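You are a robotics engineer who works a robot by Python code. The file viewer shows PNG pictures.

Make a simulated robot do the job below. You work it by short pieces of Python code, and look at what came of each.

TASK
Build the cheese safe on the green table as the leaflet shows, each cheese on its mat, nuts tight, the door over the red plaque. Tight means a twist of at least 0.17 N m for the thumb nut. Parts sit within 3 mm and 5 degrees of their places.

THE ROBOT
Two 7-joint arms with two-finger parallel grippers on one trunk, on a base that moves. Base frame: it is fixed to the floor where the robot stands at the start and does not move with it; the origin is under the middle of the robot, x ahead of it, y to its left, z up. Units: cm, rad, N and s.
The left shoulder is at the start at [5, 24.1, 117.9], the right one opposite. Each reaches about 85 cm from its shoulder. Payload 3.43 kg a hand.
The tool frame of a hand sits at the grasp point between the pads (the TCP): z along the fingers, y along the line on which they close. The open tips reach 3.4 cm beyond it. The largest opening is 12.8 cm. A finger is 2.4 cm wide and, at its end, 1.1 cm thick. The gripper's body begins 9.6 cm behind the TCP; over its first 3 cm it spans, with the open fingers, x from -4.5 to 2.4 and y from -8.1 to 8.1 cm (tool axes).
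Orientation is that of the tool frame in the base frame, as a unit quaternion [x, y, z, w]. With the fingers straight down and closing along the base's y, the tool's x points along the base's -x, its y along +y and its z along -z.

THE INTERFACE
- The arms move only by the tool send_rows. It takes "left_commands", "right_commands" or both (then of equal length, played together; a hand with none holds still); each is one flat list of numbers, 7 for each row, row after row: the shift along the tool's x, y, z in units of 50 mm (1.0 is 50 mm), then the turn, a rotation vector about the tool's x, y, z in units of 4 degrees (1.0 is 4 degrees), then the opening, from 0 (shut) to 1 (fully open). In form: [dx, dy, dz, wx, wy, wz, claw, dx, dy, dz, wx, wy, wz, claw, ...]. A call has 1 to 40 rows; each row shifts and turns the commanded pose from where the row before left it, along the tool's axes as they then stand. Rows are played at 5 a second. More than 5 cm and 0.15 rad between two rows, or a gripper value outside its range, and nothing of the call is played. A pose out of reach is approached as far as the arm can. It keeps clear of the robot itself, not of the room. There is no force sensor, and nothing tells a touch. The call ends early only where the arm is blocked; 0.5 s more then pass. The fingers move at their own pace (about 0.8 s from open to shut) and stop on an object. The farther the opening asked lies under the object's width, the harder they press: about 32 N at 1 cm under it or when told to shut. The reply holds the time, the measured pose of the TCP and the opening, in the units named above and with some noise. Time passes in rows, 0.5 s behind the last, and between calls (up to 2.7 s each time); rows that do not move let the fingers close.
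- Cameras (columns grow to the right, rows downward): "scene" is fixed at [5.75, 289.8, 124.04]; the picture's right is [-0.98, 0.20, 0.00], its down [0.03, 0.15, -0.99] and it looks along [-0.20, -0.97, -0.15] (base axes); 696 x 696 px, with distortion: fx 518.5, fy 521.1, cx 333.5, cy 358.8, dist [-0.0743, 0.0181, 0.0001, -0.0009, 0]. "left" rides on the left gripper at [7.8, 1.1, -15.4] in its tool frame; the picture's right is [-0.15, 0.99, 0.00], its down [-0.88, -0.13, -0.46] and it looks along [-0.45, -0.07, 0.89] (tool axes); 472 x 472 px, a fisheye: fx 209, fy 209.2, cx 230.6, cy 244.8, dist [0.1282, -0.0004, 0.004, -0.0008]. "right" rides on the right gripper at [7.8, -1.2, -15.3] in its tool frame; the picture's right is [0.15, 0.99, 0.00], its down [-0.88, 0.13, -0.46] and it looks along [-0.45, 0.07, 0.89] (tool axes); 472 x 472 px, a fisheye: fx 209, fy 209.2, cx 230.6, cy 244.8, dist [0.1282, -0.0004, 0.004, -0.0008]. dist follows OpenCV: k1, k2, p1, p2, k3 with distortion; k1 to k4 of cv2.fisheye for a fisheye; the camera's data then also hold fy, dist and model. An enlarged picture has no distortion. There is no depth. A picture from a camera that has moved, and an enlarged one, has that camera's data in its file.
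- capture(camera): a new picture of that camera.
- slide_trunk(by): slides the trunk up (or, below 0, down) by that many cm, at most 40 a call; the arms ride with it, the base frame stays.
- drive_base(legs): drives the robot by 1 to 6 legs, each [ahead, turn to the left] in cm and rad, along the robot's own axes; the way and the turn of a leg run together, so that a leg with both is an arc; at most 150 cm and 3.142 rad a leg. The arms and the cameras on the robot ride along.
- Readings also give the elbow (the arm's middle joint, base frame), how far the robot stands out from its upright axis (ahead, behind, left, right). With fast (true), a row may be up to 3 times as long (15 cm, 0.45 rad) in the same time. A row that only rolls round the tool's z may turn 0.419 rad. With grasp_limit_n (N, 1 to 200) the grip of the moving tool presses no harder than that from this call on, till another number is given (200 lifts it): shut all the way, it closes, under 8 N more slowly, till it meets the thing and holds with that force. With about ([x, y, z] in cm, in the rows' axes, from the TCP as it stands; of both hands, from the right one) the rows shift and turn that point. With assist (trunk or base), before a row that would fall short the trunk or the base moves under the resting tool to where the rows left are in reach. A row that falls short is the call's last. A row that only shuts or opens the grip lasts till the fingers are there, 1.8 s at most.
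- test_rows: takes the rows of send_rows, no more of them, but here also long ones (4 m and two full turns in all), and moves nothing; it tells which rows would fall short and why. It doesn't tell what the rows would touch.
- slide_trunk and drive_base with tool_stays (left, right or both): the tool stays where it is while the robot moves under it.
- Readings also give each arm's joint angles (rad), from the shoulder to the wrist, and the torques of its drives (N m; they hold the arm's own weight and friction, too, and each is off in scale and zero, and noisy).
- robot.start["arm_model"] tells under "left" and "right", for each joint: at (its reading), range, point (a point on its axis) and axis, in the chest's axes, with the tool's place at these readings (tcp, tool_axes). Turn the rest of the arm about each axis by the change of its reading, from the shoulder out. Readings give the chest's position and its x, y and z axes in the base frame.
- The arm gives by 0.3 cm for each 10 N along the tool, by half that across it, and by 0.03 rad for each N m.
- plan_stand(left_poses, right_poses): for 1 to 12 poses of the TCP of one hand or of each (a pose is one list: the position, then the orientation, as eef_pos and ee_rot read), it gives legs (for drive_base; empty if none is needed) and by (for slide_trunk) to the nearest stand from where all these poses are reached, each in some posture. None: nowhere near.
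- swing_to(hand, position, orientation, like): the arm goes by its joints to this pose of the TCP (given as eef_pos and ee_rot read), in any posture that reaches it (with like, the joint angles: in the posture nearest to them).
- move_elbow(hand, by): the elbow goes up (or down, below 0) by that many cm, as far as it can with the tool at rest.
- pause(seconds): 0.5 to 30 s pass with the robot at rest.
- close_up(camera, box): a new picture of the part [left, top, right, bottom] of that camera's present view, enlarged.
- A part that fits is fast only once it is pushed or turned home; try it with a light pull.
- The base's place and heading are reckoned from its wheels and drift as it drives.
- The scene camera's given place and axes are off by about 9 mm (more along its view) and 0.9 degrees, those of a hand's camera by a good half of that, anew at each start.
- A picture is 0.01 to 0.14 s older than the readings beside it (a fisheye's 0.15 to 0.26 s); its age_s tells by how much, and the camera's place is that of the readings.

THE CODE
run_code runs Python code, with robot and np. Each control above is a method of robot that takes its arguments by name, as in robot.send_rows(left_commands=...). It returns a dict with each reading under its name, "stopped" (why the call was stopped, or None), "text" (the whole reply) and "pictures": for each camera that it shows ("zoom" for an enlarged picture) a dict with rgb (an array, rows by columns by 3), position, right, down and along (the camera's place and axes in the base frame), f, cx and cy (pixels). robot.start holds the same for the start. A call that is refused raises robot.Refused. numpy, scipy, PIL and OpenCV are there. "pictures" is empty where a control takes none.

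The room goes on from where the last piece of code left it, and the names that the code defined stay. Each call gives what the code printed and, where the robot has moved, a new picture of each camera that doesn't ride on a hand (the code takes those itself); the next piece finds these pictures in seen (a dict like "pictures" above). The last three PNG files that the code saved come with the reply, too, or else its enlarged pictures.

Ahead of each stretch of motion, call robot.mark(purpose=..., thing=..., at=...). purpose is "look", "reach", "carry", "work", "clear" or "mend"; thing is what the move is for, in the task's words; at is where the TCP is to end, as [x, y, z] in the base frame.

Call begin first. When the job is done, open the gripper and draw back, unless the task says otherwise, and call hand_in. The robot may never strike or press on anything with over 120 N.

Request:
begin()

```text
The code runs in /workdir/runs/start0.
clock: 0.0
left_eef_pos: [30.45, -2.44, 117.65]
left_ee_rot: [-0.001, 1.0, -0.001, 0.0]
left_opening: 12.8
left_joint angles: [2.15, 0.155, -1.393, 1.684, -0.963, 1.738, -1.504]
left_joint torques: [10.67, 2.63, 4.69, -3.25, -0.1, 0.05, -0.02]
left_elbow: [30.62, 26.69, 135.21]
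right_eef_pos: [30.05, -32.24, 115.58]
right_ee_rot: [0.001, 1.0, 0.0, 0.0]
right_opening: 12.81
right_joint angles: [-0.009, 2.089, 0.534, 2.098, -0.86, 1.696, -2.421]
right_joint torques: [4.96, 6.12, 4.6, -3.96, -0.03, 0.04, 0.0]
right_elbow: [6.9, -50.35, 134.19]
trunk travel left (down, up): [-35.0, 5.1]
robot x, y, heading: [-0.09, 0.16, 0.003]
stands out: [37.2, 28.0, 32.2, 58.0]
chest position: [0.04, -0.06, 117.89]
chest axes: [[1.0, 0.0, 0.0], [0.0, 1.0, 0.0], [0.0, 0.0, 1.0]]
at 0 s; pictures: scene
```

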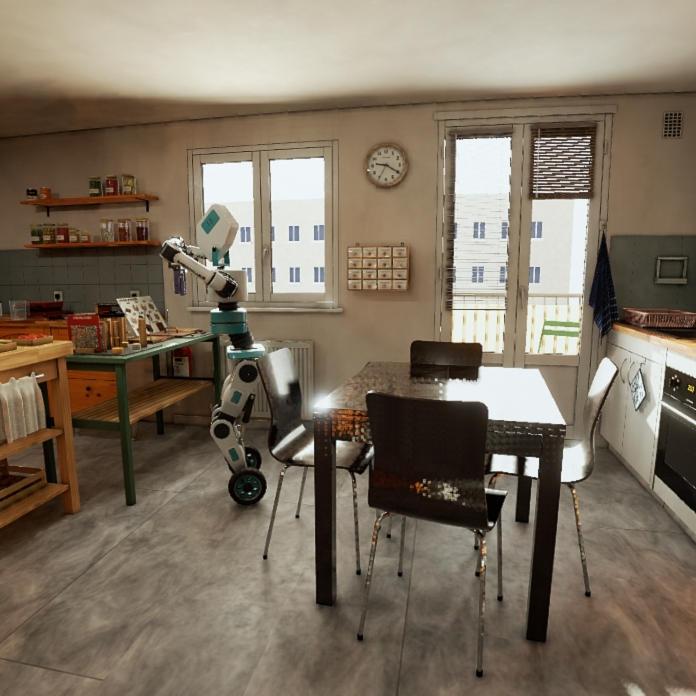

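```python
from PIL import Image
import cv2, json
print(robot.start.keys())
print(robot.start['arm_model'])
def save(p,name,s=1):
    im=Image.fromarray(p['rgb'])
    if s!=1: im=im.resize((int(im.width*s),int(im.height*s)),Image.LANCZOS)
    im.save(name)
z=robot.close_up(camera='scene',box=[55,270,215,390]); save(z['pictures']['zoom'],'z.png')
print({k:v for k,v in z['pictures']['zoom'].items() if k!='rgb'}, z['pictures']['zoom']['rgb'].shape)
L0=robot.capture(camera='left'); R0=robot.capture(camera='right')
save(L0['pictures']['left'],'l.png',2); save(R0['pictures']['right'],'r.png',2)
print({k:v for k,v in L0['pictures']['left'].items() if k!='rgb'})
print(L0['text'])
```

```text
dict_keys(['stopped', 'text', 'clock', 'left_eef_pos', 'left_ee_rot', 'left_opening', 'left_joint angles', 'left_joint torques', 'left_elbow', 'right_eef_pos', 'right_ee_rot', 'right_opening', 'right_joint angles', 'right_joint torques', 'right_elbow', 'trunk travel left (down, up)', 'robot x, y, heading', 'stands out', 'chest position', 'chest axes', 'pictures', 'arm_model'])
{'left': {'at': [2.15007, 0.15446, -1.39295, 1.68477, -0.96272, 1.738, -1.50378], 'range': [[-1.15192, 2.96706], [-0.40143, 2.56563], [-2.56563, 2.56563], [0.03491, 2.51327], [-2.86234, 2.86234], [-2.00713, 2.00713], [-3.00197, 3.00197]], 'point': [[5.0, 17.67, 0.0], [5.0, 24.11, 0.0], [12.69, 25.55, 5.03], [30.69, 26.94, 17.23], [31.73, 17.58, 19.97], [30.42, -2.48, 23.4], [30.42, -2.49, 17.9]], 'axis': [[0.0, -1.0, 0.0], [-0.5474, 0.0, 0.8369], [-0.8269, -0.1539, -0.5409], [0.5616, -0.1748, -0.8088], [0.0643, 0.9837, -0.168], [0.9979, -0.0651, 0.0005], [-0.0004, 0.0016, 1.0]], 'slides': [False, False, False, False, False, False, False], 'tcp': [30.43, -2.52, -0.2], 'tool_axes': [[-1.0, -0.002, -0.0004], [-0.002, 1.0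, -0.0016], [0.0004, -0.0016, -1.0]]}, 'right': {'at': [-0.00908, 2.08916, 0.53372, 2.09701, -0.86097, 1.69733, -2.4206], 'range': [[-1.15192, 2.96706], [-0.40143, 2.56563], [-2.56563, 2.56563], [0.03491, 2.51327], [-2.86234, 2.86234], [-2.00713, 2.00713], [-3.00197, 3.00197]], 'point': [[5.0, -17.68, 0.0], [5.0, -24.12, 0.0], [5.04, -32.19, 4.61], [6.87, -50.54, 16.23], [14.9, -45.51, 18.74], [30.11, -32.16, 21.32], [30.11, -32.16, 15.82]], 'axis': [[0.0, -1.0, 0.0], [-1.0, 0.0, 0.009], [0.0045, -0.8686, 0.4955], [-0.502, 0.4266, 0.7523], [0.7456, 0.6543, 0.1266], [-0.6596, 0.7516, 0.0], [0.0003, 0.0003, -1.0]], 'slides': [False, False, False, False, False, False, False], 'tcp': [30.12, -32.15, -2.28], 'tool_axes': [[-1.0, 0.0008, -0.0003], [0.0008, 1.0, 0.0003], [0.0003, 0.0003, -1.0]]}}
{'position': array([  5.75, 289.8 , 124.04]), 'right': array([-0.9792,  0.2028,  0.    ]), 'down': array([ 0.0314,  0.1515, -0.988 ]), 'along': array([-0.2004, -0.9674, -0.1547]), 'f': 2179.1, 'cx': 1195.5, 'cy': 471.2, 'age_s': 0.072} (696, 696, 3)
{'position': array([ 22.72,  -1.5 , 133.04]), 'right': array([ 0.1458,  0.9893, -0.0013]), 'down': array([ 0.8804, -0.1292,  0.4564]), 'along': array([ 0.4514, -0.0677, -0.8897]), 'f': 209.0, 'cx': 230.6, 'cy': 244.8, 'fy': 209.2, 'dist': array([ 0.1282, -0.0004,  0.004 , -0.0008]), 'model': 'fisheye', 'age_s': 0.207}
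taken
at 0 s; pictures: z.png, l.png, r.png
```

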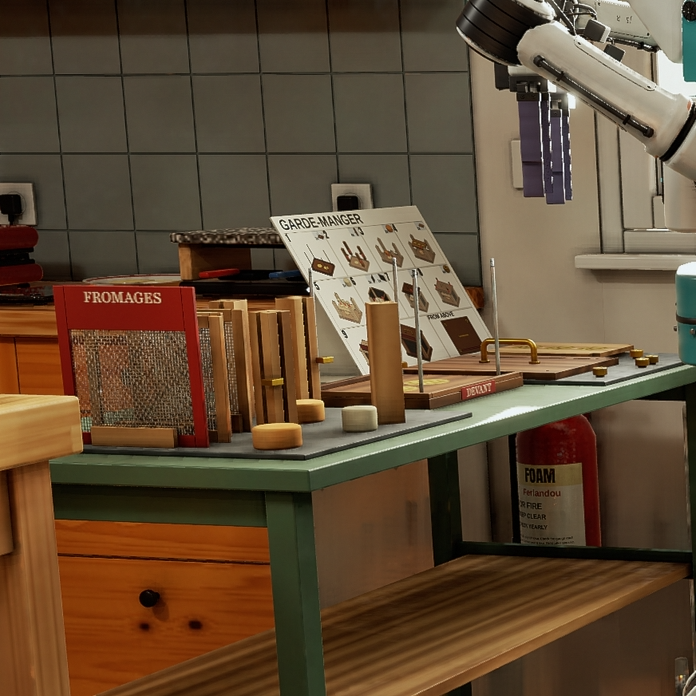

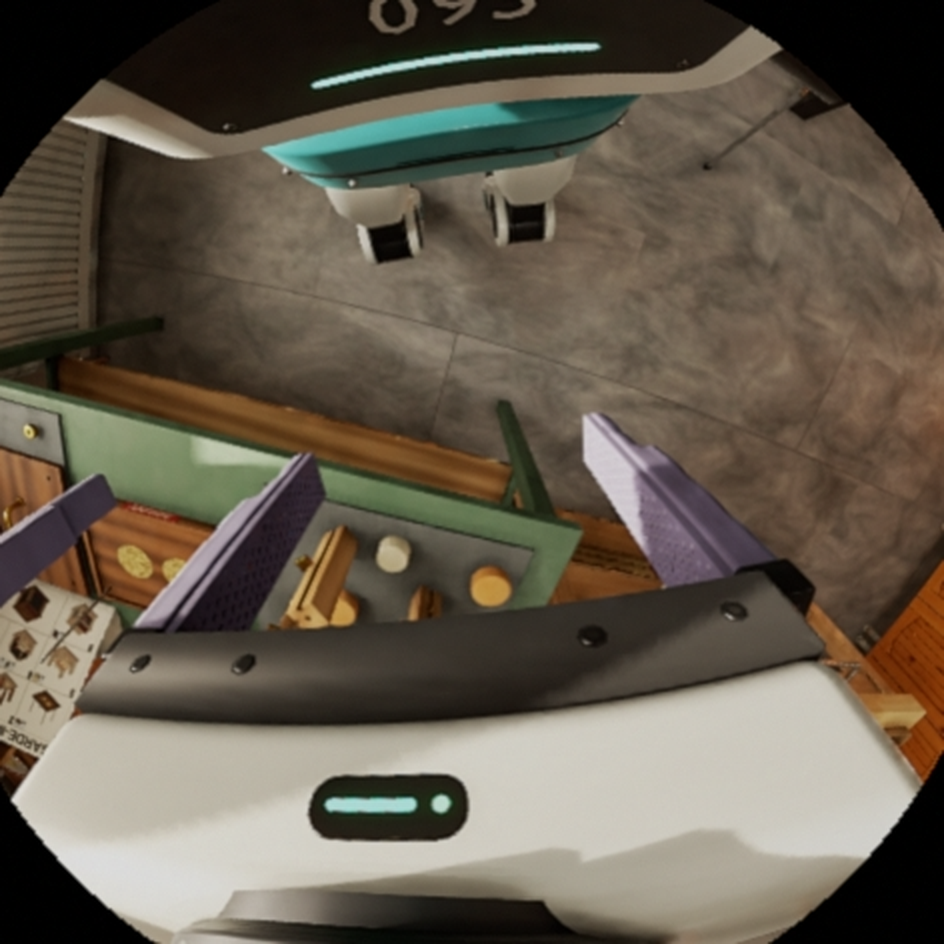

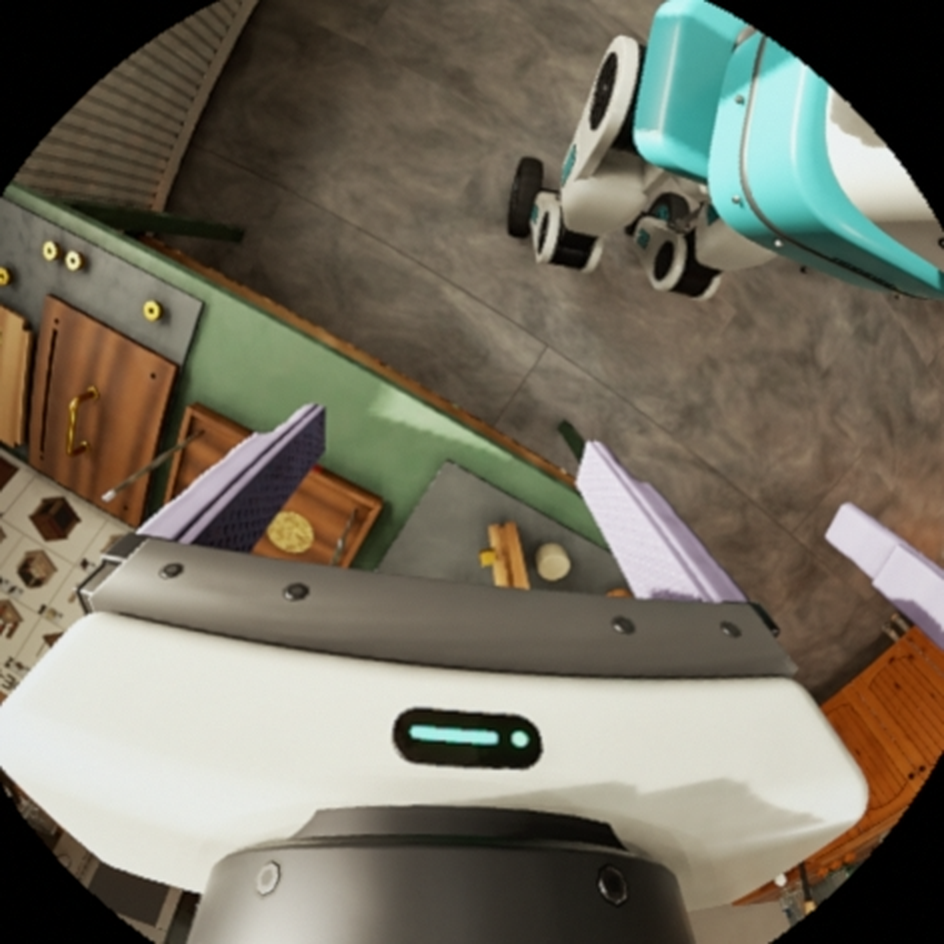

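```python
z=robot.close_up(camera='scene',box=[110,290,180,360]); save(z['pictures']['zoom'],'z.png',1.5)
z=robot.close_up(camera='scene',box=[60,300,150,390]); save(z['pictures']['zoom'],'z2.png',1.5)
z=robot.close_up(camera='right',box=[0,80,200,380]); save(z['pictures']['zoom'],'z3.png',1.5)
print({k:v for k,v in z['pictures']['zoom'].items() if k!='rgb'}, z['pictures']['zoom']['rgb'].shape)
```

```text
{'position': array([ 22.27, -33.45, 130.9 ]), 'right': array([-1.450e-01,  9.894e-01, -1.000e-04]), 'down': array([0.8806, 0.129 , 0.456 ]), 'along': array([ 0.4512,  0.066 , -0.89  ]), 'f': 150.2, 'cx': 321.9, 'cy': 321.9, 'age_s': 0.237} (472, 472, 3)
at 0 s; pictures: z.png, z2.png, z3.png
```

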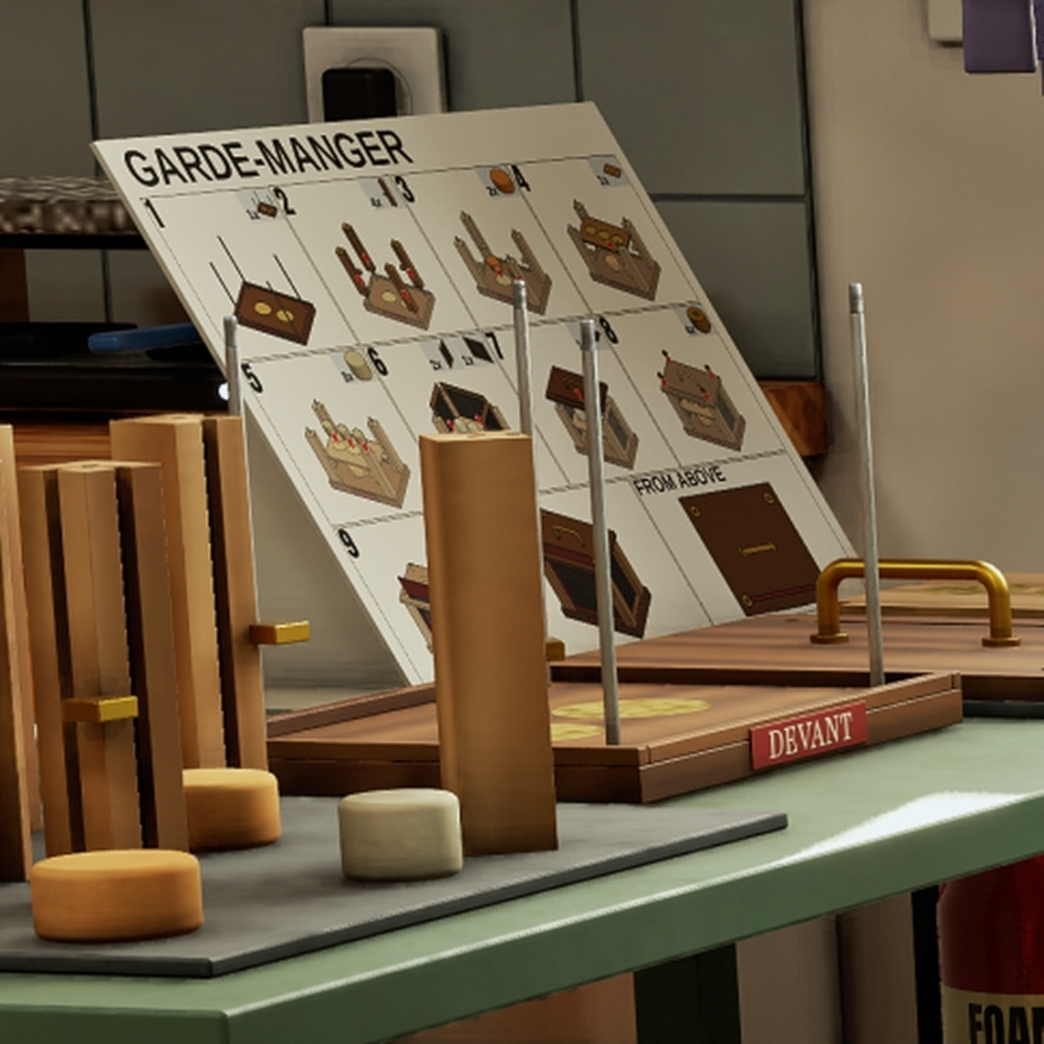

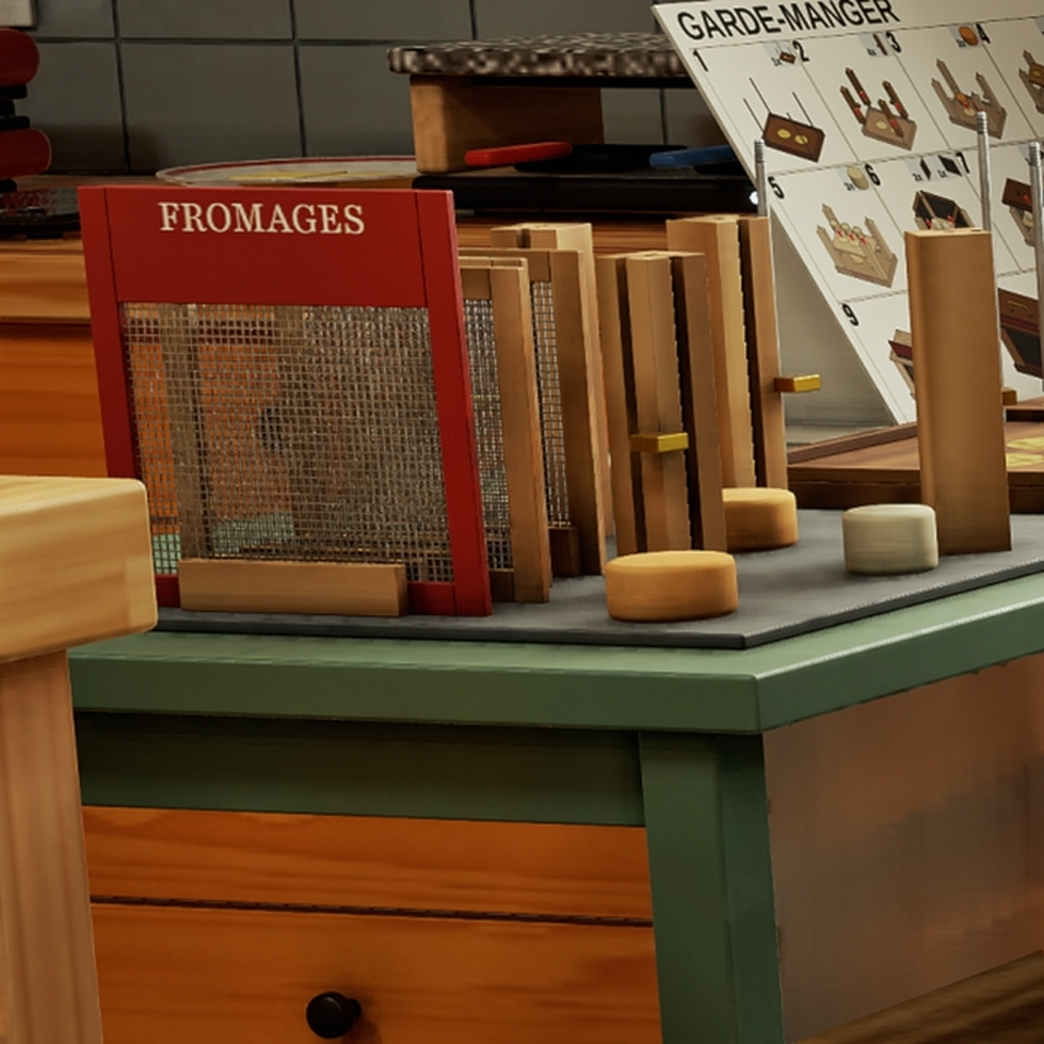

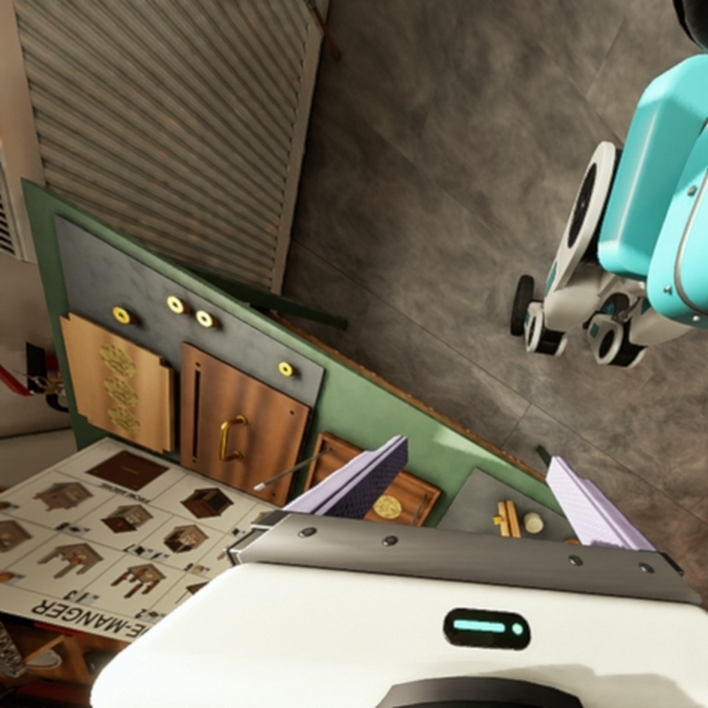

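```python
def zoom(cam,box,name=None,s=2,rot=0):
    z=robot.close_up(camera=cam,box=[int(b) for b in box]); p=z['pictures']['zoom']
    if name:
        im=Image.fromarray(p['rgb'])
        if s!=1: im=im.resize((int(im.width*s),int(im.height*s)),Image.LANCZOS)
        if rot: im=im.rotate(rot,expand=True)
        im.save(name)
    return p
p=zoom('right',[0,235,55,310],'z.png',2,180); print({k:v for k,v in p.items() if k!='rgb'})
p=zoom('right',[0,290,55,365],'z2.png',2,180); print({k:v for k,v in p.items() if k!='rgb'})
p=zoom('left',[0,290,65,380],'z3.png',2,180); print({k:v for k,v in p.items() if k!='rgb'})
```

```text
{'position': array([ 22.27, -33.45, 130.9 ]), 'right': array([-1.450e-01,  9.894e-01, -1.000e-04]), 'down': array([0.8806, 0.129 , 0.456 ]), 'along': array([ 0.4512,  0.066 , -0.89  ]), 'f': 861.7, 'cx': 1322.9, 'cy': 76.3, 'age_s': 0.237}
{'position': array([ 22.27, -33.45, 130.9 ]), 'right': array([-1.450e-01,  9.894e-01, -1.000e-04]), 'down': array([0.8806, 0.129 , 0.456 ]), 'along': array([ 0.4512,  0.066 , -0.89  ]), 'f': 721.3, 'cx': 1192.6, 'cy': -167.4, 'age_s': 0.237}
{'position': array([ 22.72,  -1.5 , 133.04]), 'right': array([ 0.1458,  0.9893, -0.0013]), 'down': array([ 0.8804, -0.1292,  0.4564]), 'along': array([ 0.4514, -0.0677, -0.8897]), 'f': 605.6, 'cx': 1031.1, 'cy': -142.6, 'age_s': 0.207}
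at 0 s; pictures: z.png, z2.png, z3.png
```

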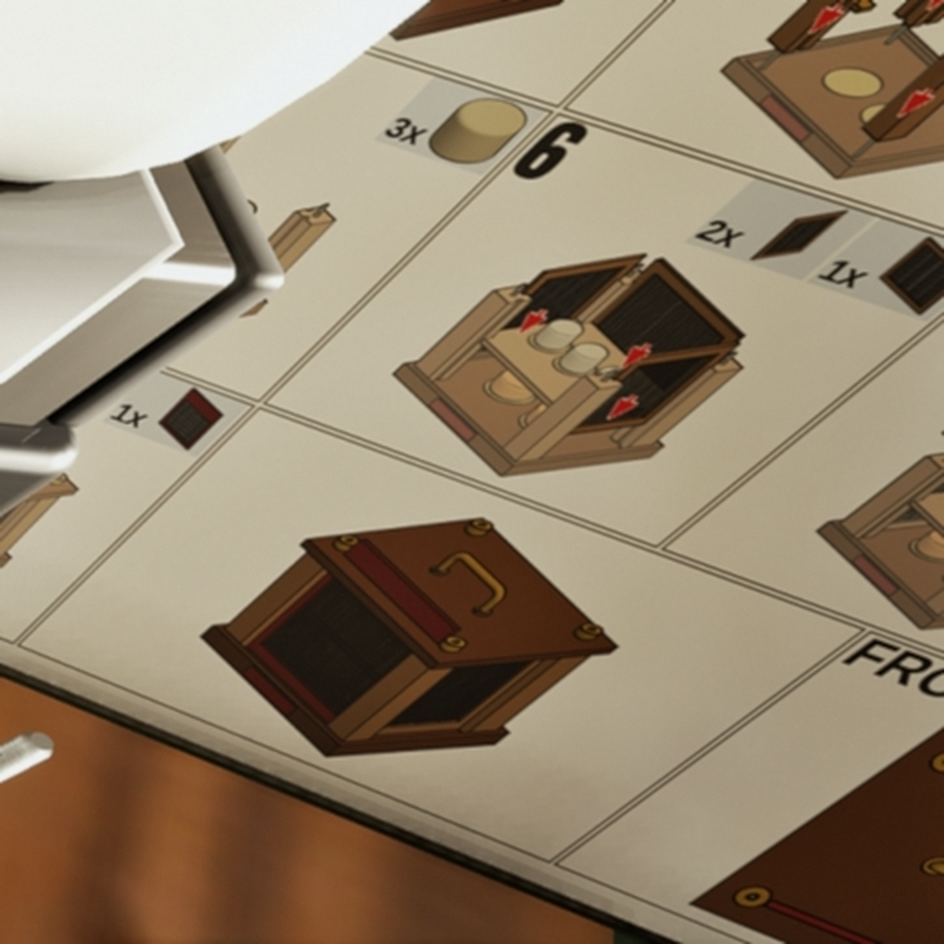

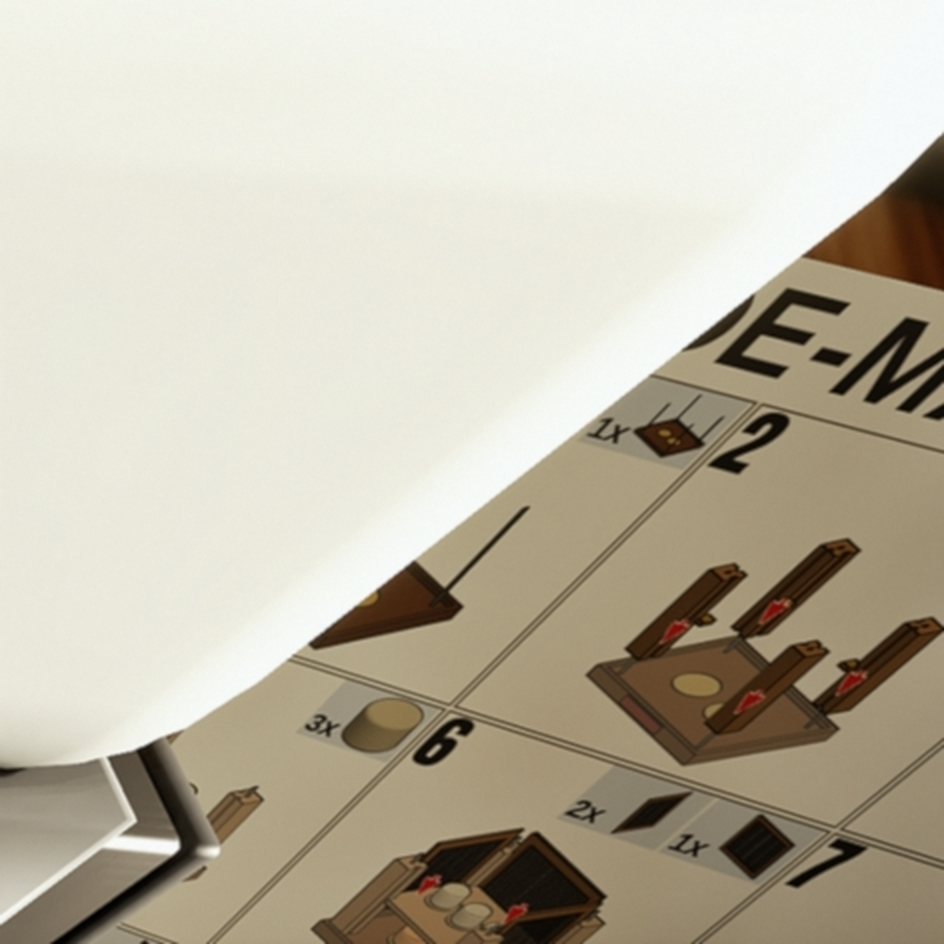

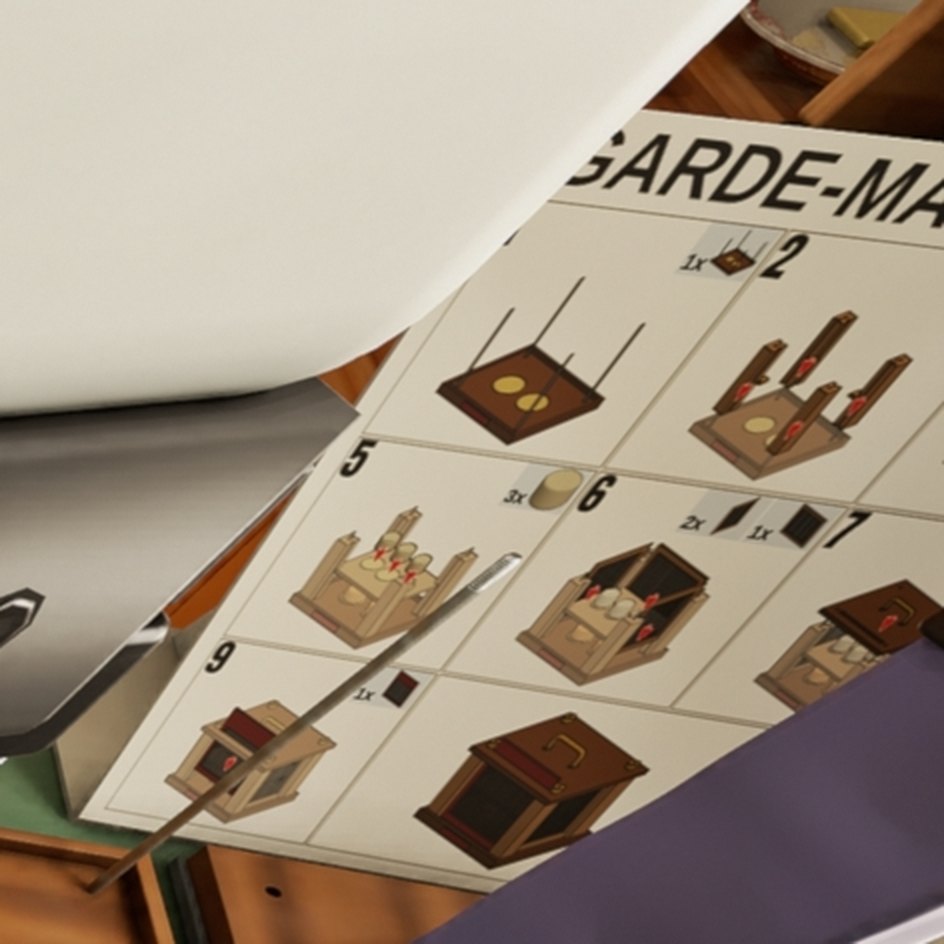

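```python
from scipy.spatial.transform import Rotation as Rot
def camR(p):
    R=np.stack([p['right'],p['down'],p['along']],1).astype(float)
    U,S,Vt=np.linalg.svd(R); return U@Vt
def proj(p,X):
    X=np.asarray(X,float); sh=X.shape[:-1]
    c=(X.reshape(-1,3)-p['position'])@camR(p)
    fx=p['f']; fy=p.get('fy',fx)
    if p.get('model')=='fisheye':
        r=np.hypot(c[:,0],c[:,1]); th=np.arctan2(r,c[:,2]); k=p['dist']
        td=th*(1+k[0]*th**2+k[1]*th**4+k[2]*th**6+k[3]*th**8)
        s=td/np.maximum(r,1e-9); x=c[:,0]*s; y=c[:,1]*s
    else:
        zz=np.where(c[:,2]>1e-6,c[:,2],np.nan)
        x=c[:,0]/zz; y=c[:,1]/zz
        if 'dist' in p and p['dist'] is not None:
            k1,k2,p1,p2,k3=p['dist']; r2=x*x+y*y; f=1+k1*r2+k2*r2**2+k3*r2**3
            x,y=x*f+2*p1*x*y+p2*(r2+2*x*x), y*f+p1*(r2+2*y*y)+2*p2*x*y
    return np.stack([fx*x+p['cx'],fy*y+p['cy']],-1).reshape(*sh,2)
def ray(p,u,v):
    fx=p['f']; fy=p.get('fy',fx); x=(u-p['cx'])/fx; y=(v-p['cy'])/fy
    if p.get('model')=='fisheye':
        td=np.hypot(x,y); k=p['dist']; th=td
        for i in range(30):
            f=th*(1+k[0]*th**2+k[1]*th**4+k[2]*th**6+k[3]*th**8)-td
            th-=f/(1+3*k[0]*th**2+5*k[1]*th**4+7*k[2]*th**6+9*k[3]*th**8)
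        d=np.array([x/td*np.sin(th),y/td*np.sin(th),np.cos(th)])
    else:
        if 'dist' in p and p['dist'] is not None:
            q=cv2.undistortPoints(np.array([[[x,y]]],float),np.eye(3),np.array(p['dist']))[0,0]; x,y=q
        d=np.array([x,y,1.]); d/=np.linalg.norm(d)
    return camR(p)@d
def hit(p,u,v,z):
    d=ray(p,u,v); return p['position']+d*(z-p['position'][2])/d[2]
def tri(obs):
    A=np.zeros((3,3)); b=np.zeros(3); L=[]
    for p,u,v in obs:
        d=ray(p,u,v); M=np.eye(3)-np.outer(d,d); A+=M; b+=M@p['position']; L.append((M,p['position']))
    X=np.linalg.solve(A,b); return X,[round(float(np.linalg.norm(M@(X-o))),2) for M,o in L]
def grab(cam,step=64,ov=6,region=None):
    "all tiles of a camera at full sharpness"
    full=robot.capture(camera=cam)['pictures'][cam]; N=full['rgb'].shape[0]
    x0,y0,x1,y1=region if region else (0,0,N,N)
    T=[]
    for y in range(y0,y1,step):
        for x in range(x0,x1,step):
            b=[max(0,x-ov),max(0,y-ov),min(N,x+step+ov),min(N,y+step+ov)]
            if b[2]-b[0]<20 or b[3]-b[1]<20: continue
            try: T.append((b,robot.close_up(camera=cam,box=b)['pictures']['zoom']))
            except robot.Refused as e: print(b,e)
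    return dict(full=full,tiles=T)
def sample(G,X):
    full=G['full']; uv=proj(full,X).astype(np.float32)
    out=cv2.remap(full['rgb'],uv[...,0],uv[...,1],cv2.INTER_CUBIC)
    best=np.full(X.shape[:2],1e9)
    for b,t in G['tiles']:
        cx,cy=(b[0]+b[2])/2,(b[1]+b[3])/2
        d=np.maximum(abs(uv[...,0]-cx),abs(uv[...,1]-cy))
        m=(d<best)&(d<max(b[2]-b[0],b[3]-b[1])*0.8)
        if not m.any(): continue
        q=np.full(uv.shape,-10,np.float32); q[m]=proj(t,X[m]); q=np.nan_to_num(q,nan=-10)
        H,W=t['rgb'].shape[:2]
        m&=(q[...,0]>=1)&(q[...,0]<=W-2)&(q[...,1]>=1)&(q[...,1]<=H-2)
        im=cv2.remap(t['rgb'],q[...,0],q[...,1],cv2.INTER_CUBIC)
        out[m]=im[m]; best[m]=d[m]
    return out
def vcam(pos,target,fov,N=1000,up=(0,0,1)):
    a=np.asarray(target,float)-pos; a/=np.linalg.norm(a); r=np.cross(a,up); r/=np.linalg.norm(r); d=np.cross(a,r)
    return dict(position=np.array(pos,float),right=r,down=d,along=a,f=N/2/np.tan(np.radians(fov)/2),cx=(N-1)/2,cy=(N-1)/2,N=N)
def view(G,target,fov,name=None,N=1000,up=(0,0,1),gain=1):
    v=vcam(G['full']['position'],target,fov,N,up)
    uu,vv=np.meshgrid(np.arange(N),np.arange(N))
    X=v['position']+50*(v['along']+((uu-v['cx'])/v['f'])[...,None]*v['right']+((vv-v['cy'])/v['f'])[...,None]*v['down'])
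    v['rgb']=sample(G,X)
    if gain!=1: v['rgb']=(255*(v['rgb']/255.)**(1/gain)).astype(np.uint8)
    if name: Image.fromarray(v['rgb']).save(name)
    return v
import time
t=time.time()
GL0=grab('left',region=(0,150,330,400)); GR0=grab('right',region=(0,70,330,400)); print(time.time()-t)
vl=view(GL0,[62,-60,85],45,'l.png'); vr=view(GR0,[55,-72,85],70,'r.png')
print(robot.capture(camera='left').get('clock'))
```

```text
45.59696435928345
None
at 0 s; pictures: l.png, r.png
```

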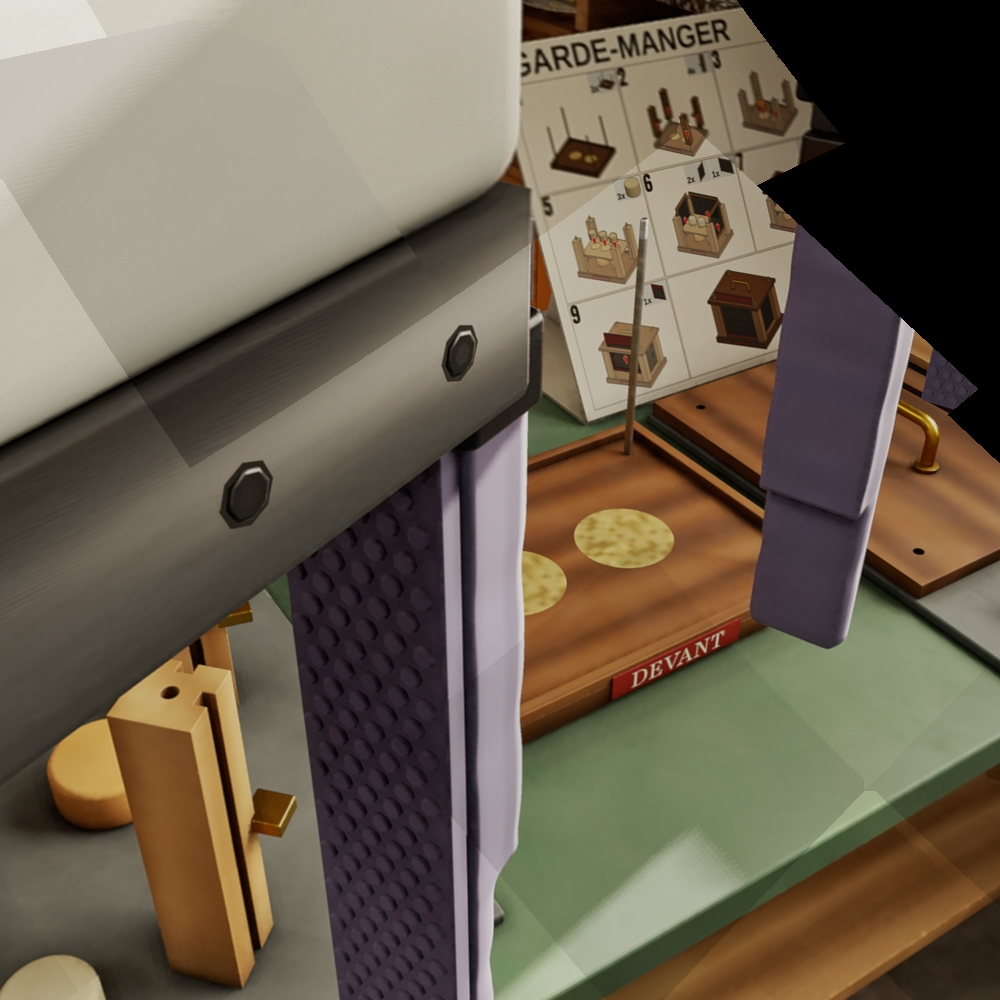

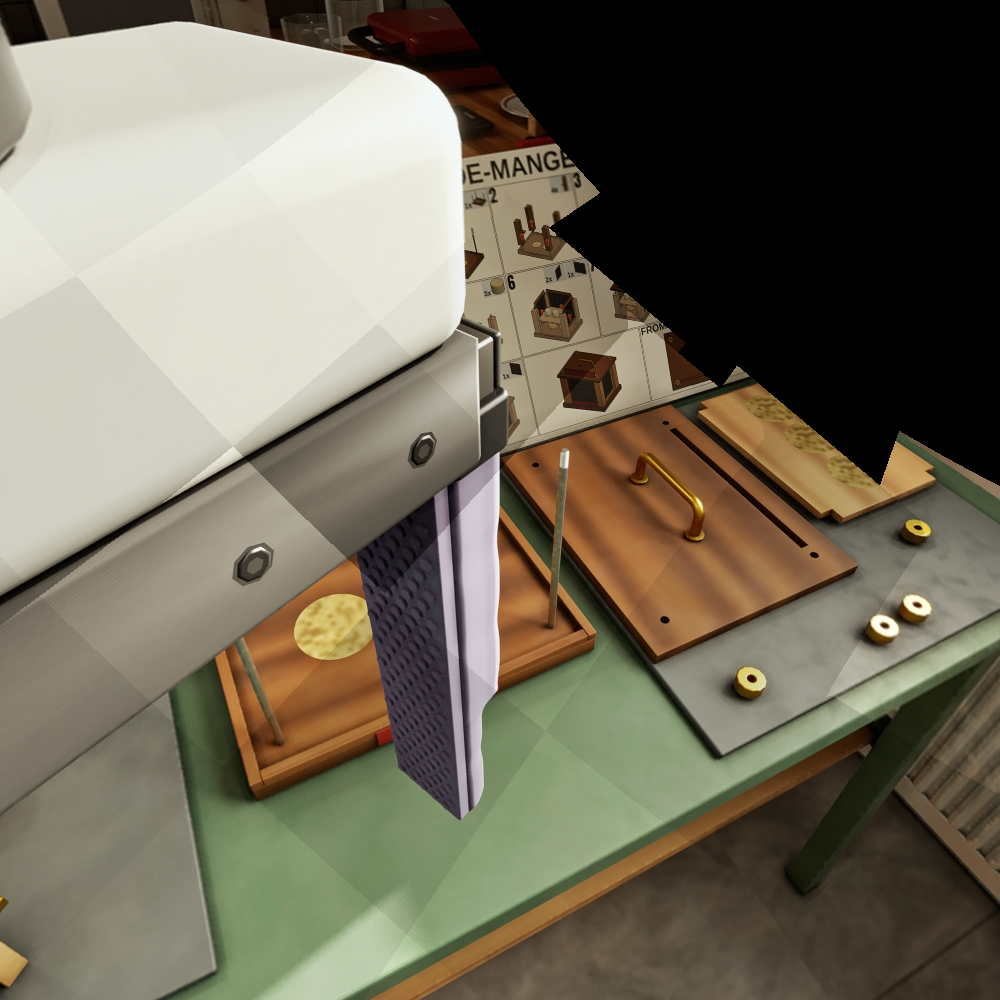

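```python
np.set_printoptions(precision=2,suppress=True,linewidth=150)
for a,b in [((918,551),(665,620)),((700,407),(535,465)),((922,586),(656,656)),((926,467),(694,536)),((624,538),(0,0))][:4]:
    print(tri([(vl,*a),(vr,*b)]))
def ortho(G,c,size,z,name=None,N=1000,yaw=0,gain=1,grid=None):
    "top view; picture up = direction yaw, right = -left"
    ex=np.array([np.cos(yaw),np.sin(yaw),0]); ey=np.array([-np.sin(yaw),np.cos(yaw),0])
    uu,vv=np.meshgrid(np.arange(N),np.arange(N)); s=size/N; h=(N-1)/2
    C=np.array([c[0],c[1],z],float)
    X=C-((vv-h)*s)[...,None]*ex-((uu-h)*s)[...,None]*ey
    im=sample(G,X)
    if gain!=1: im=(255*(im/255.)**(1/gain)).astype(np.uint8)
    o=dict(rgb=im,to=lambda u,v:C-(v-h)*s*ex-(u-h)*s*ey, fr=lambda P:np.array([h-np.dot(np.asarray(P)[:2]-C[:2],ey[:2])/s,h-np.dot(np.asarray(P)[:2]-C[:2],ex[:2])/s]))
    if name: Image.fromarray(im).save(name)
    return o
oL=ortho(GL0,[50,-25],160,85,'l.png'); oR=ortho(GR0,[50,-25],160,85,'r.png')
```

```text
(array([ 35.14, -68.62,  86.27]), [0.03, 0.03])
(array([ 54.58, -76.68,  86.76]), [0.19, 0.19])
(array([ 33.85, -65.24,  86.23]), [0.03, 0.03])
(array([ 37.64, -77.52,  87.11]), [0.01, 0.01])
at 0 s; pictures: l.png, r.png
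```

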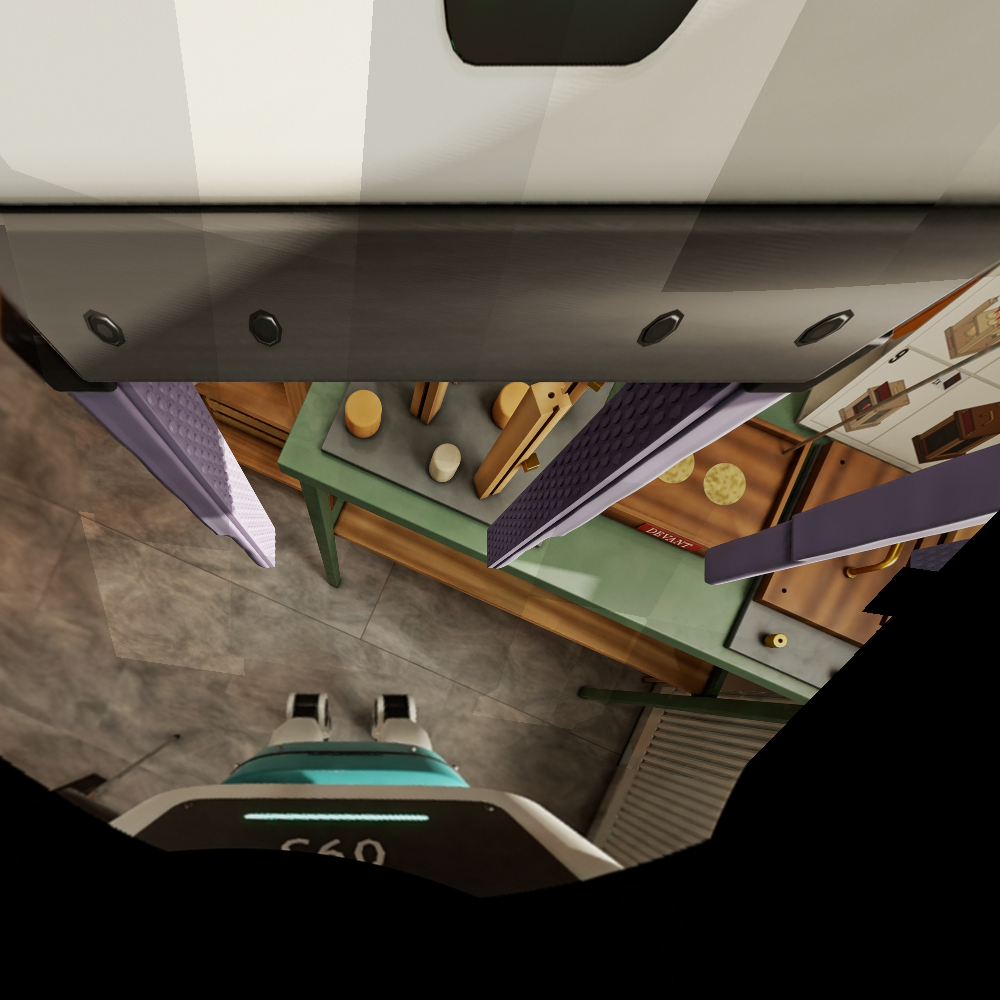

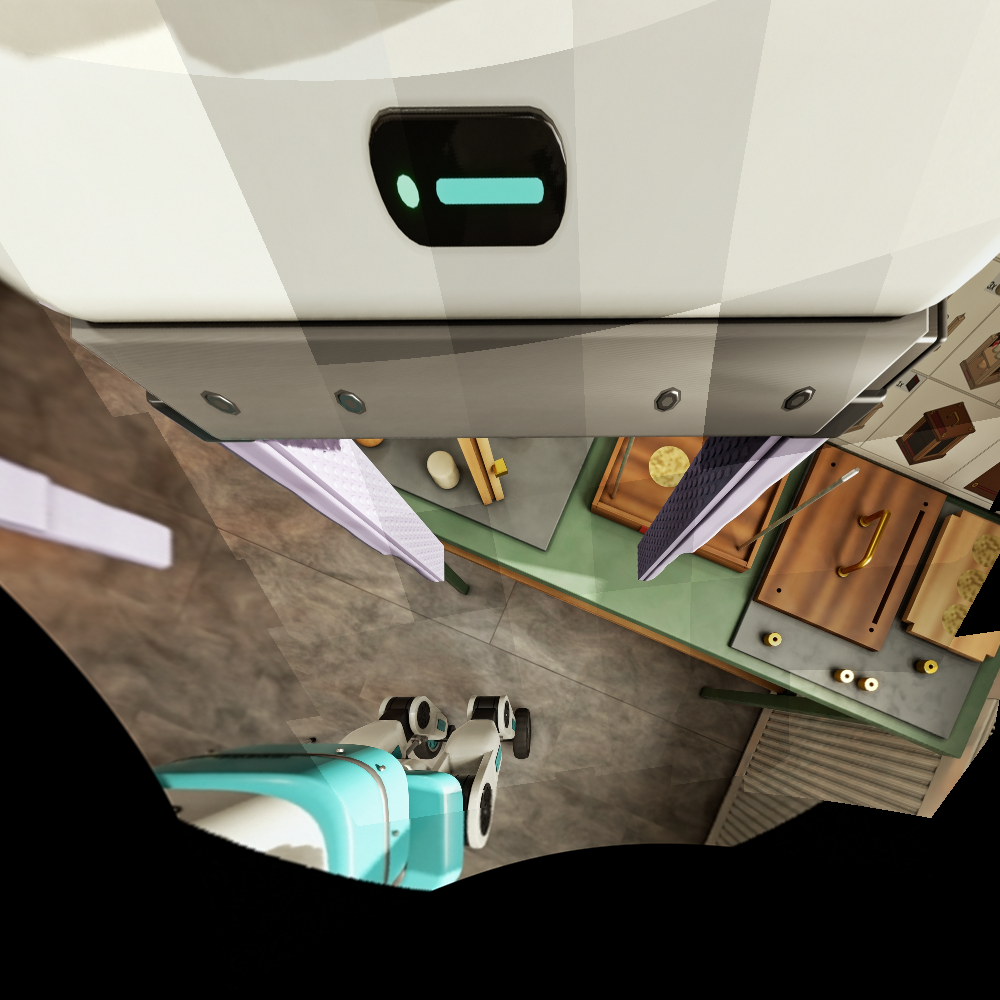

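```python
ps=zoom('scene',[60,190,390,520],'z.png',1.5)
S0=robot.capture(camera='scene')['pictures']['scene']
print({k:v for k,v in S0.items() if k!='rgb'})
GS0=grab('scene',step=100,ov=8,region=(50,200,350,520))
vs=view(GS0,[50,-30,92],14,'s.png',N=1200)
print([m for m in dir(robot) if not m.startswith('_')])
```

```text
{'position': array([  5.75, 289.8 , 124.04]), 'right': array([-0.98,  0.2 ,  0.  ]), 'down': array([ 0.03,  0.15, -0.99]), 'along': array([-0.2 , -0.97, -0.15]), 'f': 518.5, 'cx': 333.5, 'cy': 358.8, 'fy': 521.1, 'dist': array([-0.07,  0.02,  0.  , -0.  ,  0.  ]), 'model': 'radial', 'age_s': 0.072}
['Refused', 'start']
at 0 s; pictures: z.png, s.png
```

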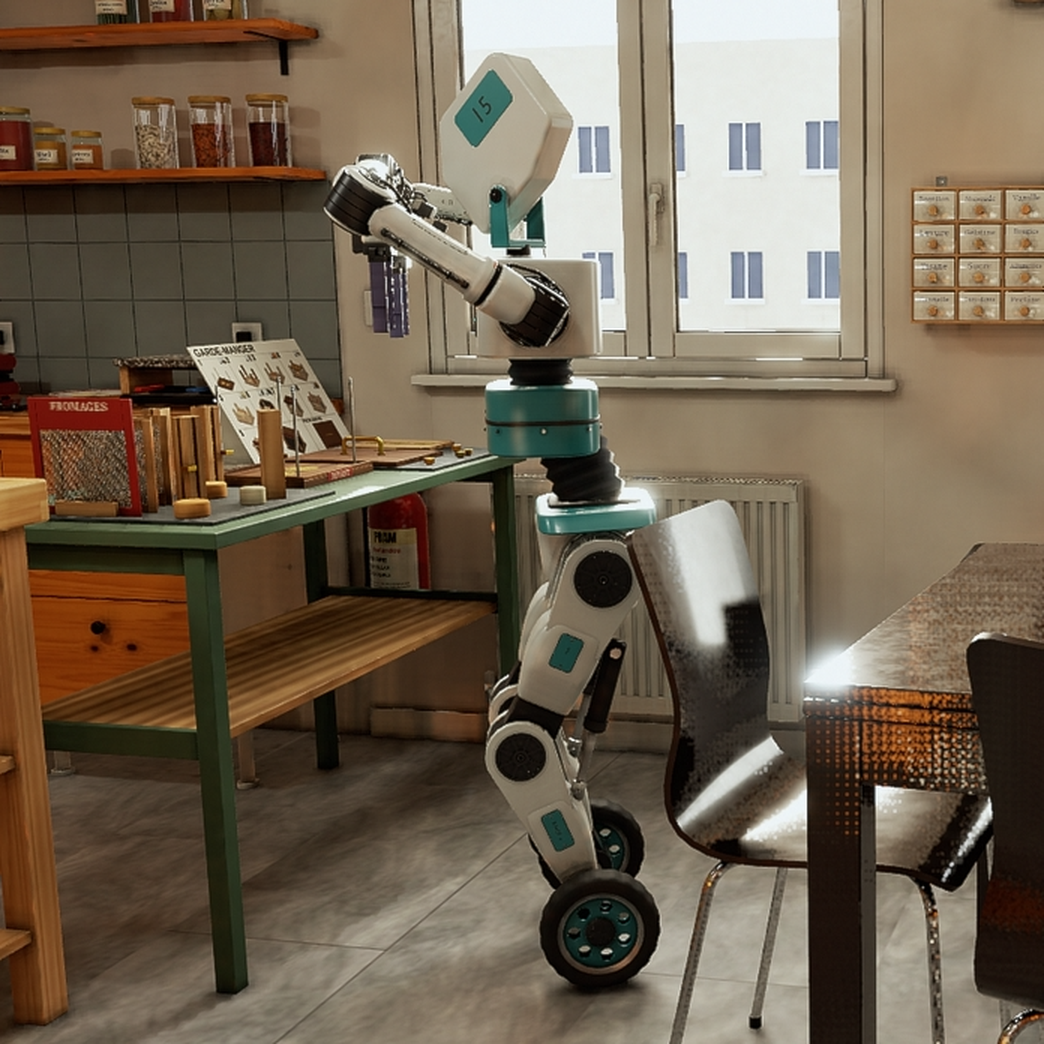

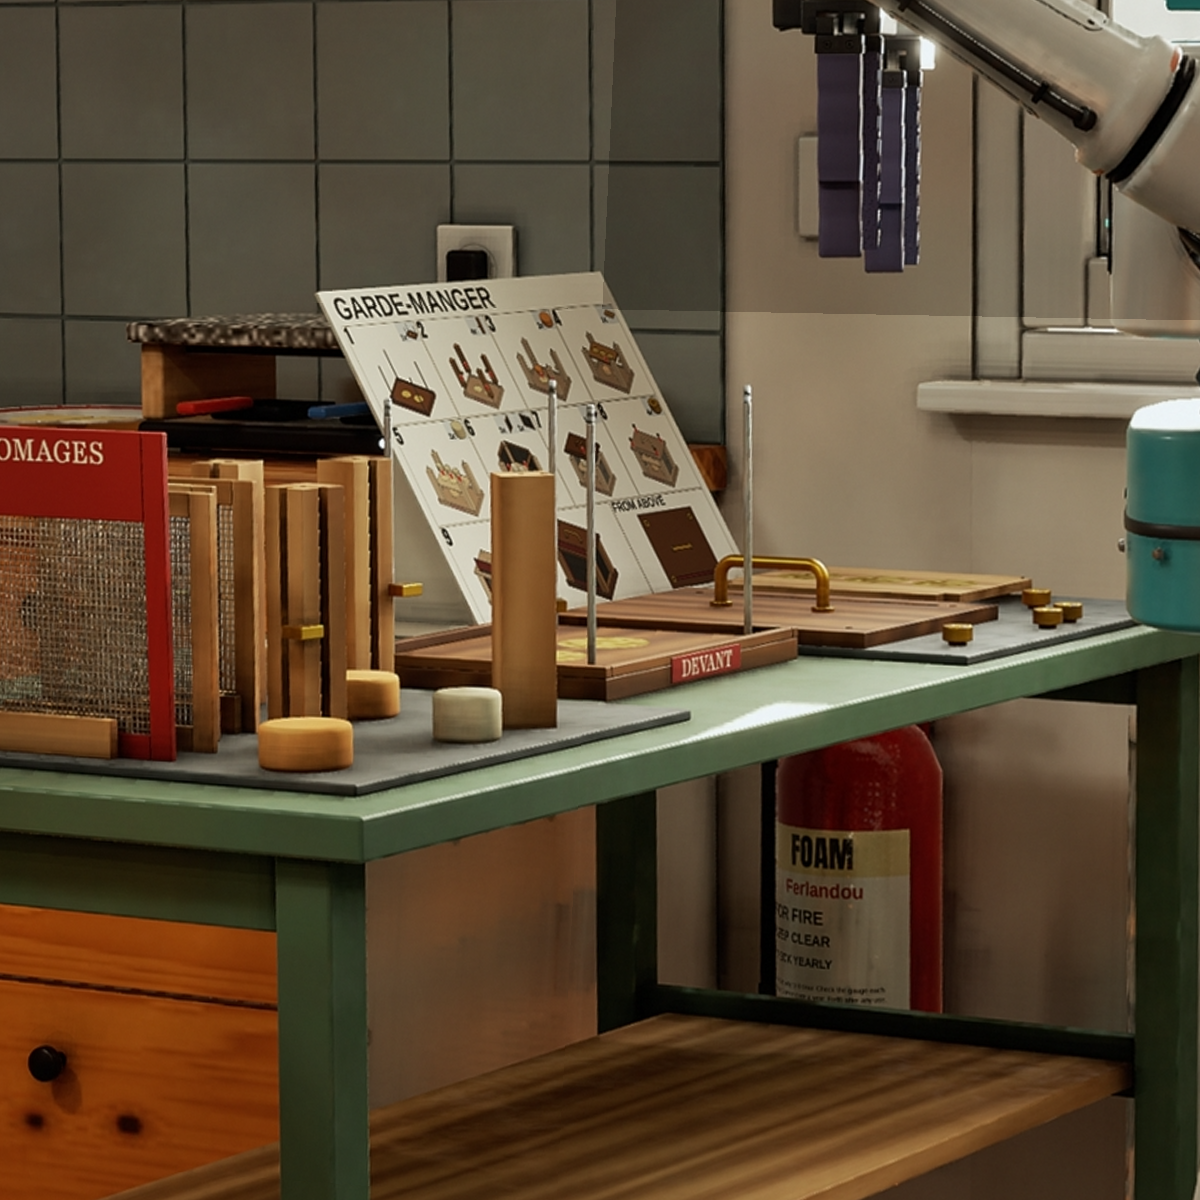

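```python
from scipy.optimize import least_squares
def adj(p,dx,ref=None):
    q=dict(p); R=Rot.from_rotvec(dx[3:]).as_matrix()
    q['position']=p['position']+dx[:3]
    for k in ('right','down','along'): q[k]=R@p[k]
    return q
def oray(o,G,u,v):  # pixel of ortho -> pixel of fisheye
    return (G['full'],*proj(G['full'],o['to'](u,v)))
pts={
 'tabFL':[(363,817),oray(oL,GL0,278,464)],
 'matFL':[(358,784),oray(oL,GL0,322,448)],
 'matFR':[(690,711),(vr,216,971)],
 'rmatFL':[(967,657),(vr,722,753)],
 'rodFR':[(747,386),(vr,565,451)],
 'rodBR':[(553,381),(vl,644,219)],
 'roofFL':[(866,630),(vl,922,586),(vr,656,656)],
 'roofFR':[(997,604),(vr,857,567)],
 'baseFR':[(797,629),(vr,596,633)],
 'baseFL':[(607,677),(vr,254,783)],
 'postA':[(524,474),(vl,171,692)],
 'leafTL':[(315,291)],
}
pts.pop('leafTL')
tipL=np.array([30.45,-2.44+6.4+0.55,117.65-3.4]); 
def res(dx):
    s=adj(vs,dx); r=[]
    for k,o in pts.items():
        ob=[(s,*o[0])]+o[1:]; X,e=tri(ob)
        for p,u,v in ob:
            d=ray(p,u,v); w=X-p['position']; r+=list((w-d*(w@d))/0.15)
    r+=list((proj(s,tipL)-np.array([839,257]))/3)
    return np.r_[r,dx[:3]/0.9,dx[3:]/0.015]
sol=least_squares(res,np.zeros(6)); dS=sol.x; print(dS[:3],np.degrees(dS[3:])); vsa=adj(vs,dS)
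P0={}
for k,o in pts.items():
    P0[k],e=tri([(vsa,*o[0])]+o[1:]); print(k,P0[k],e)
print(proj(vsa,tipL))
psa=adj(ps,dS)
def hitplane(p,u,v,n,c):
    d=ray(p,u,v); n=np.asarray(n,float); return p['position']+d*(c-n@p['position'])/(n@d)
for nm,(u,v),y in [('knee',(486,757),15),('waist',(485,420),5),('hip',(537,515),10),('wheelf',(540,930),25),('wheelb',(660,930),25),('head',(441,130),5),('chest',(478,330),10)]:
    print(nm,hitplane(psa,u/1.5,v/1.5,[0,1,0],y))
for nm,(u,v) in [('legFL',(231,992)),('legFR',(510,760)),('legBR',(327,768)),('wall',(650,752)),('chairleg',(755,1027))]:
    print(nm,hit(psa,u/1.5,v/1.5,0))
```

```text
[ 1.04 -0.15 -0.32] [ 0.24 -0.4  -0.39]
tabFL [57.68 11.17 82.06] [0.02, 0.02]
matFL [59.48  3.58 83.02] [0.18, 0.18]
matFR [ 43.05 -32.16  82.87] [0.29, 0.29]
rmatFL [ 26.66 -63.27  83.18] [0.07, 0.07]
rodFR [ 42.39 -63.38 102.75] [0.21, 0.21]
rodBR [ 58.   -71.59 102.79] [0.06, 0.06]
roofFL [ 34.17 -66.47  84.9 ] [0.15, 0.35, 0.24]
roofFR [ 25.66 -85.72  84.73] [0.12, 0.12]
baseFR [ 39.06 -65.    84.93] [0.06, 0.06]
baseFL [ 49.85 -40.15  84.22] [0.09, 0.09]
postA [ 53.21 -23.59  99.56] [0.12, 0.12]
[835.72 259.69]
knee [15.71 15.   41.86]
waist [13.62  5.   99.15]
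hip [ 5.47 10.   82.95]
wheelf [ 7.76 25.   13.78]
wheelb [-12.53  25.    11.85]
head [ 18.7    5.   147.92]
chest [ 14.    10.   114.77]
legFL [61.23  7.24  0.  ]
legFR [  14.14 -121.35    0.  ]
legBR [  59.8  -125.03    0.  ]
wall [ -21.82 -120.14    0.  ]
chairleg [-26.64  40.74   0.  ]
at 0 s; pictures: none, as the robot has not moved
```

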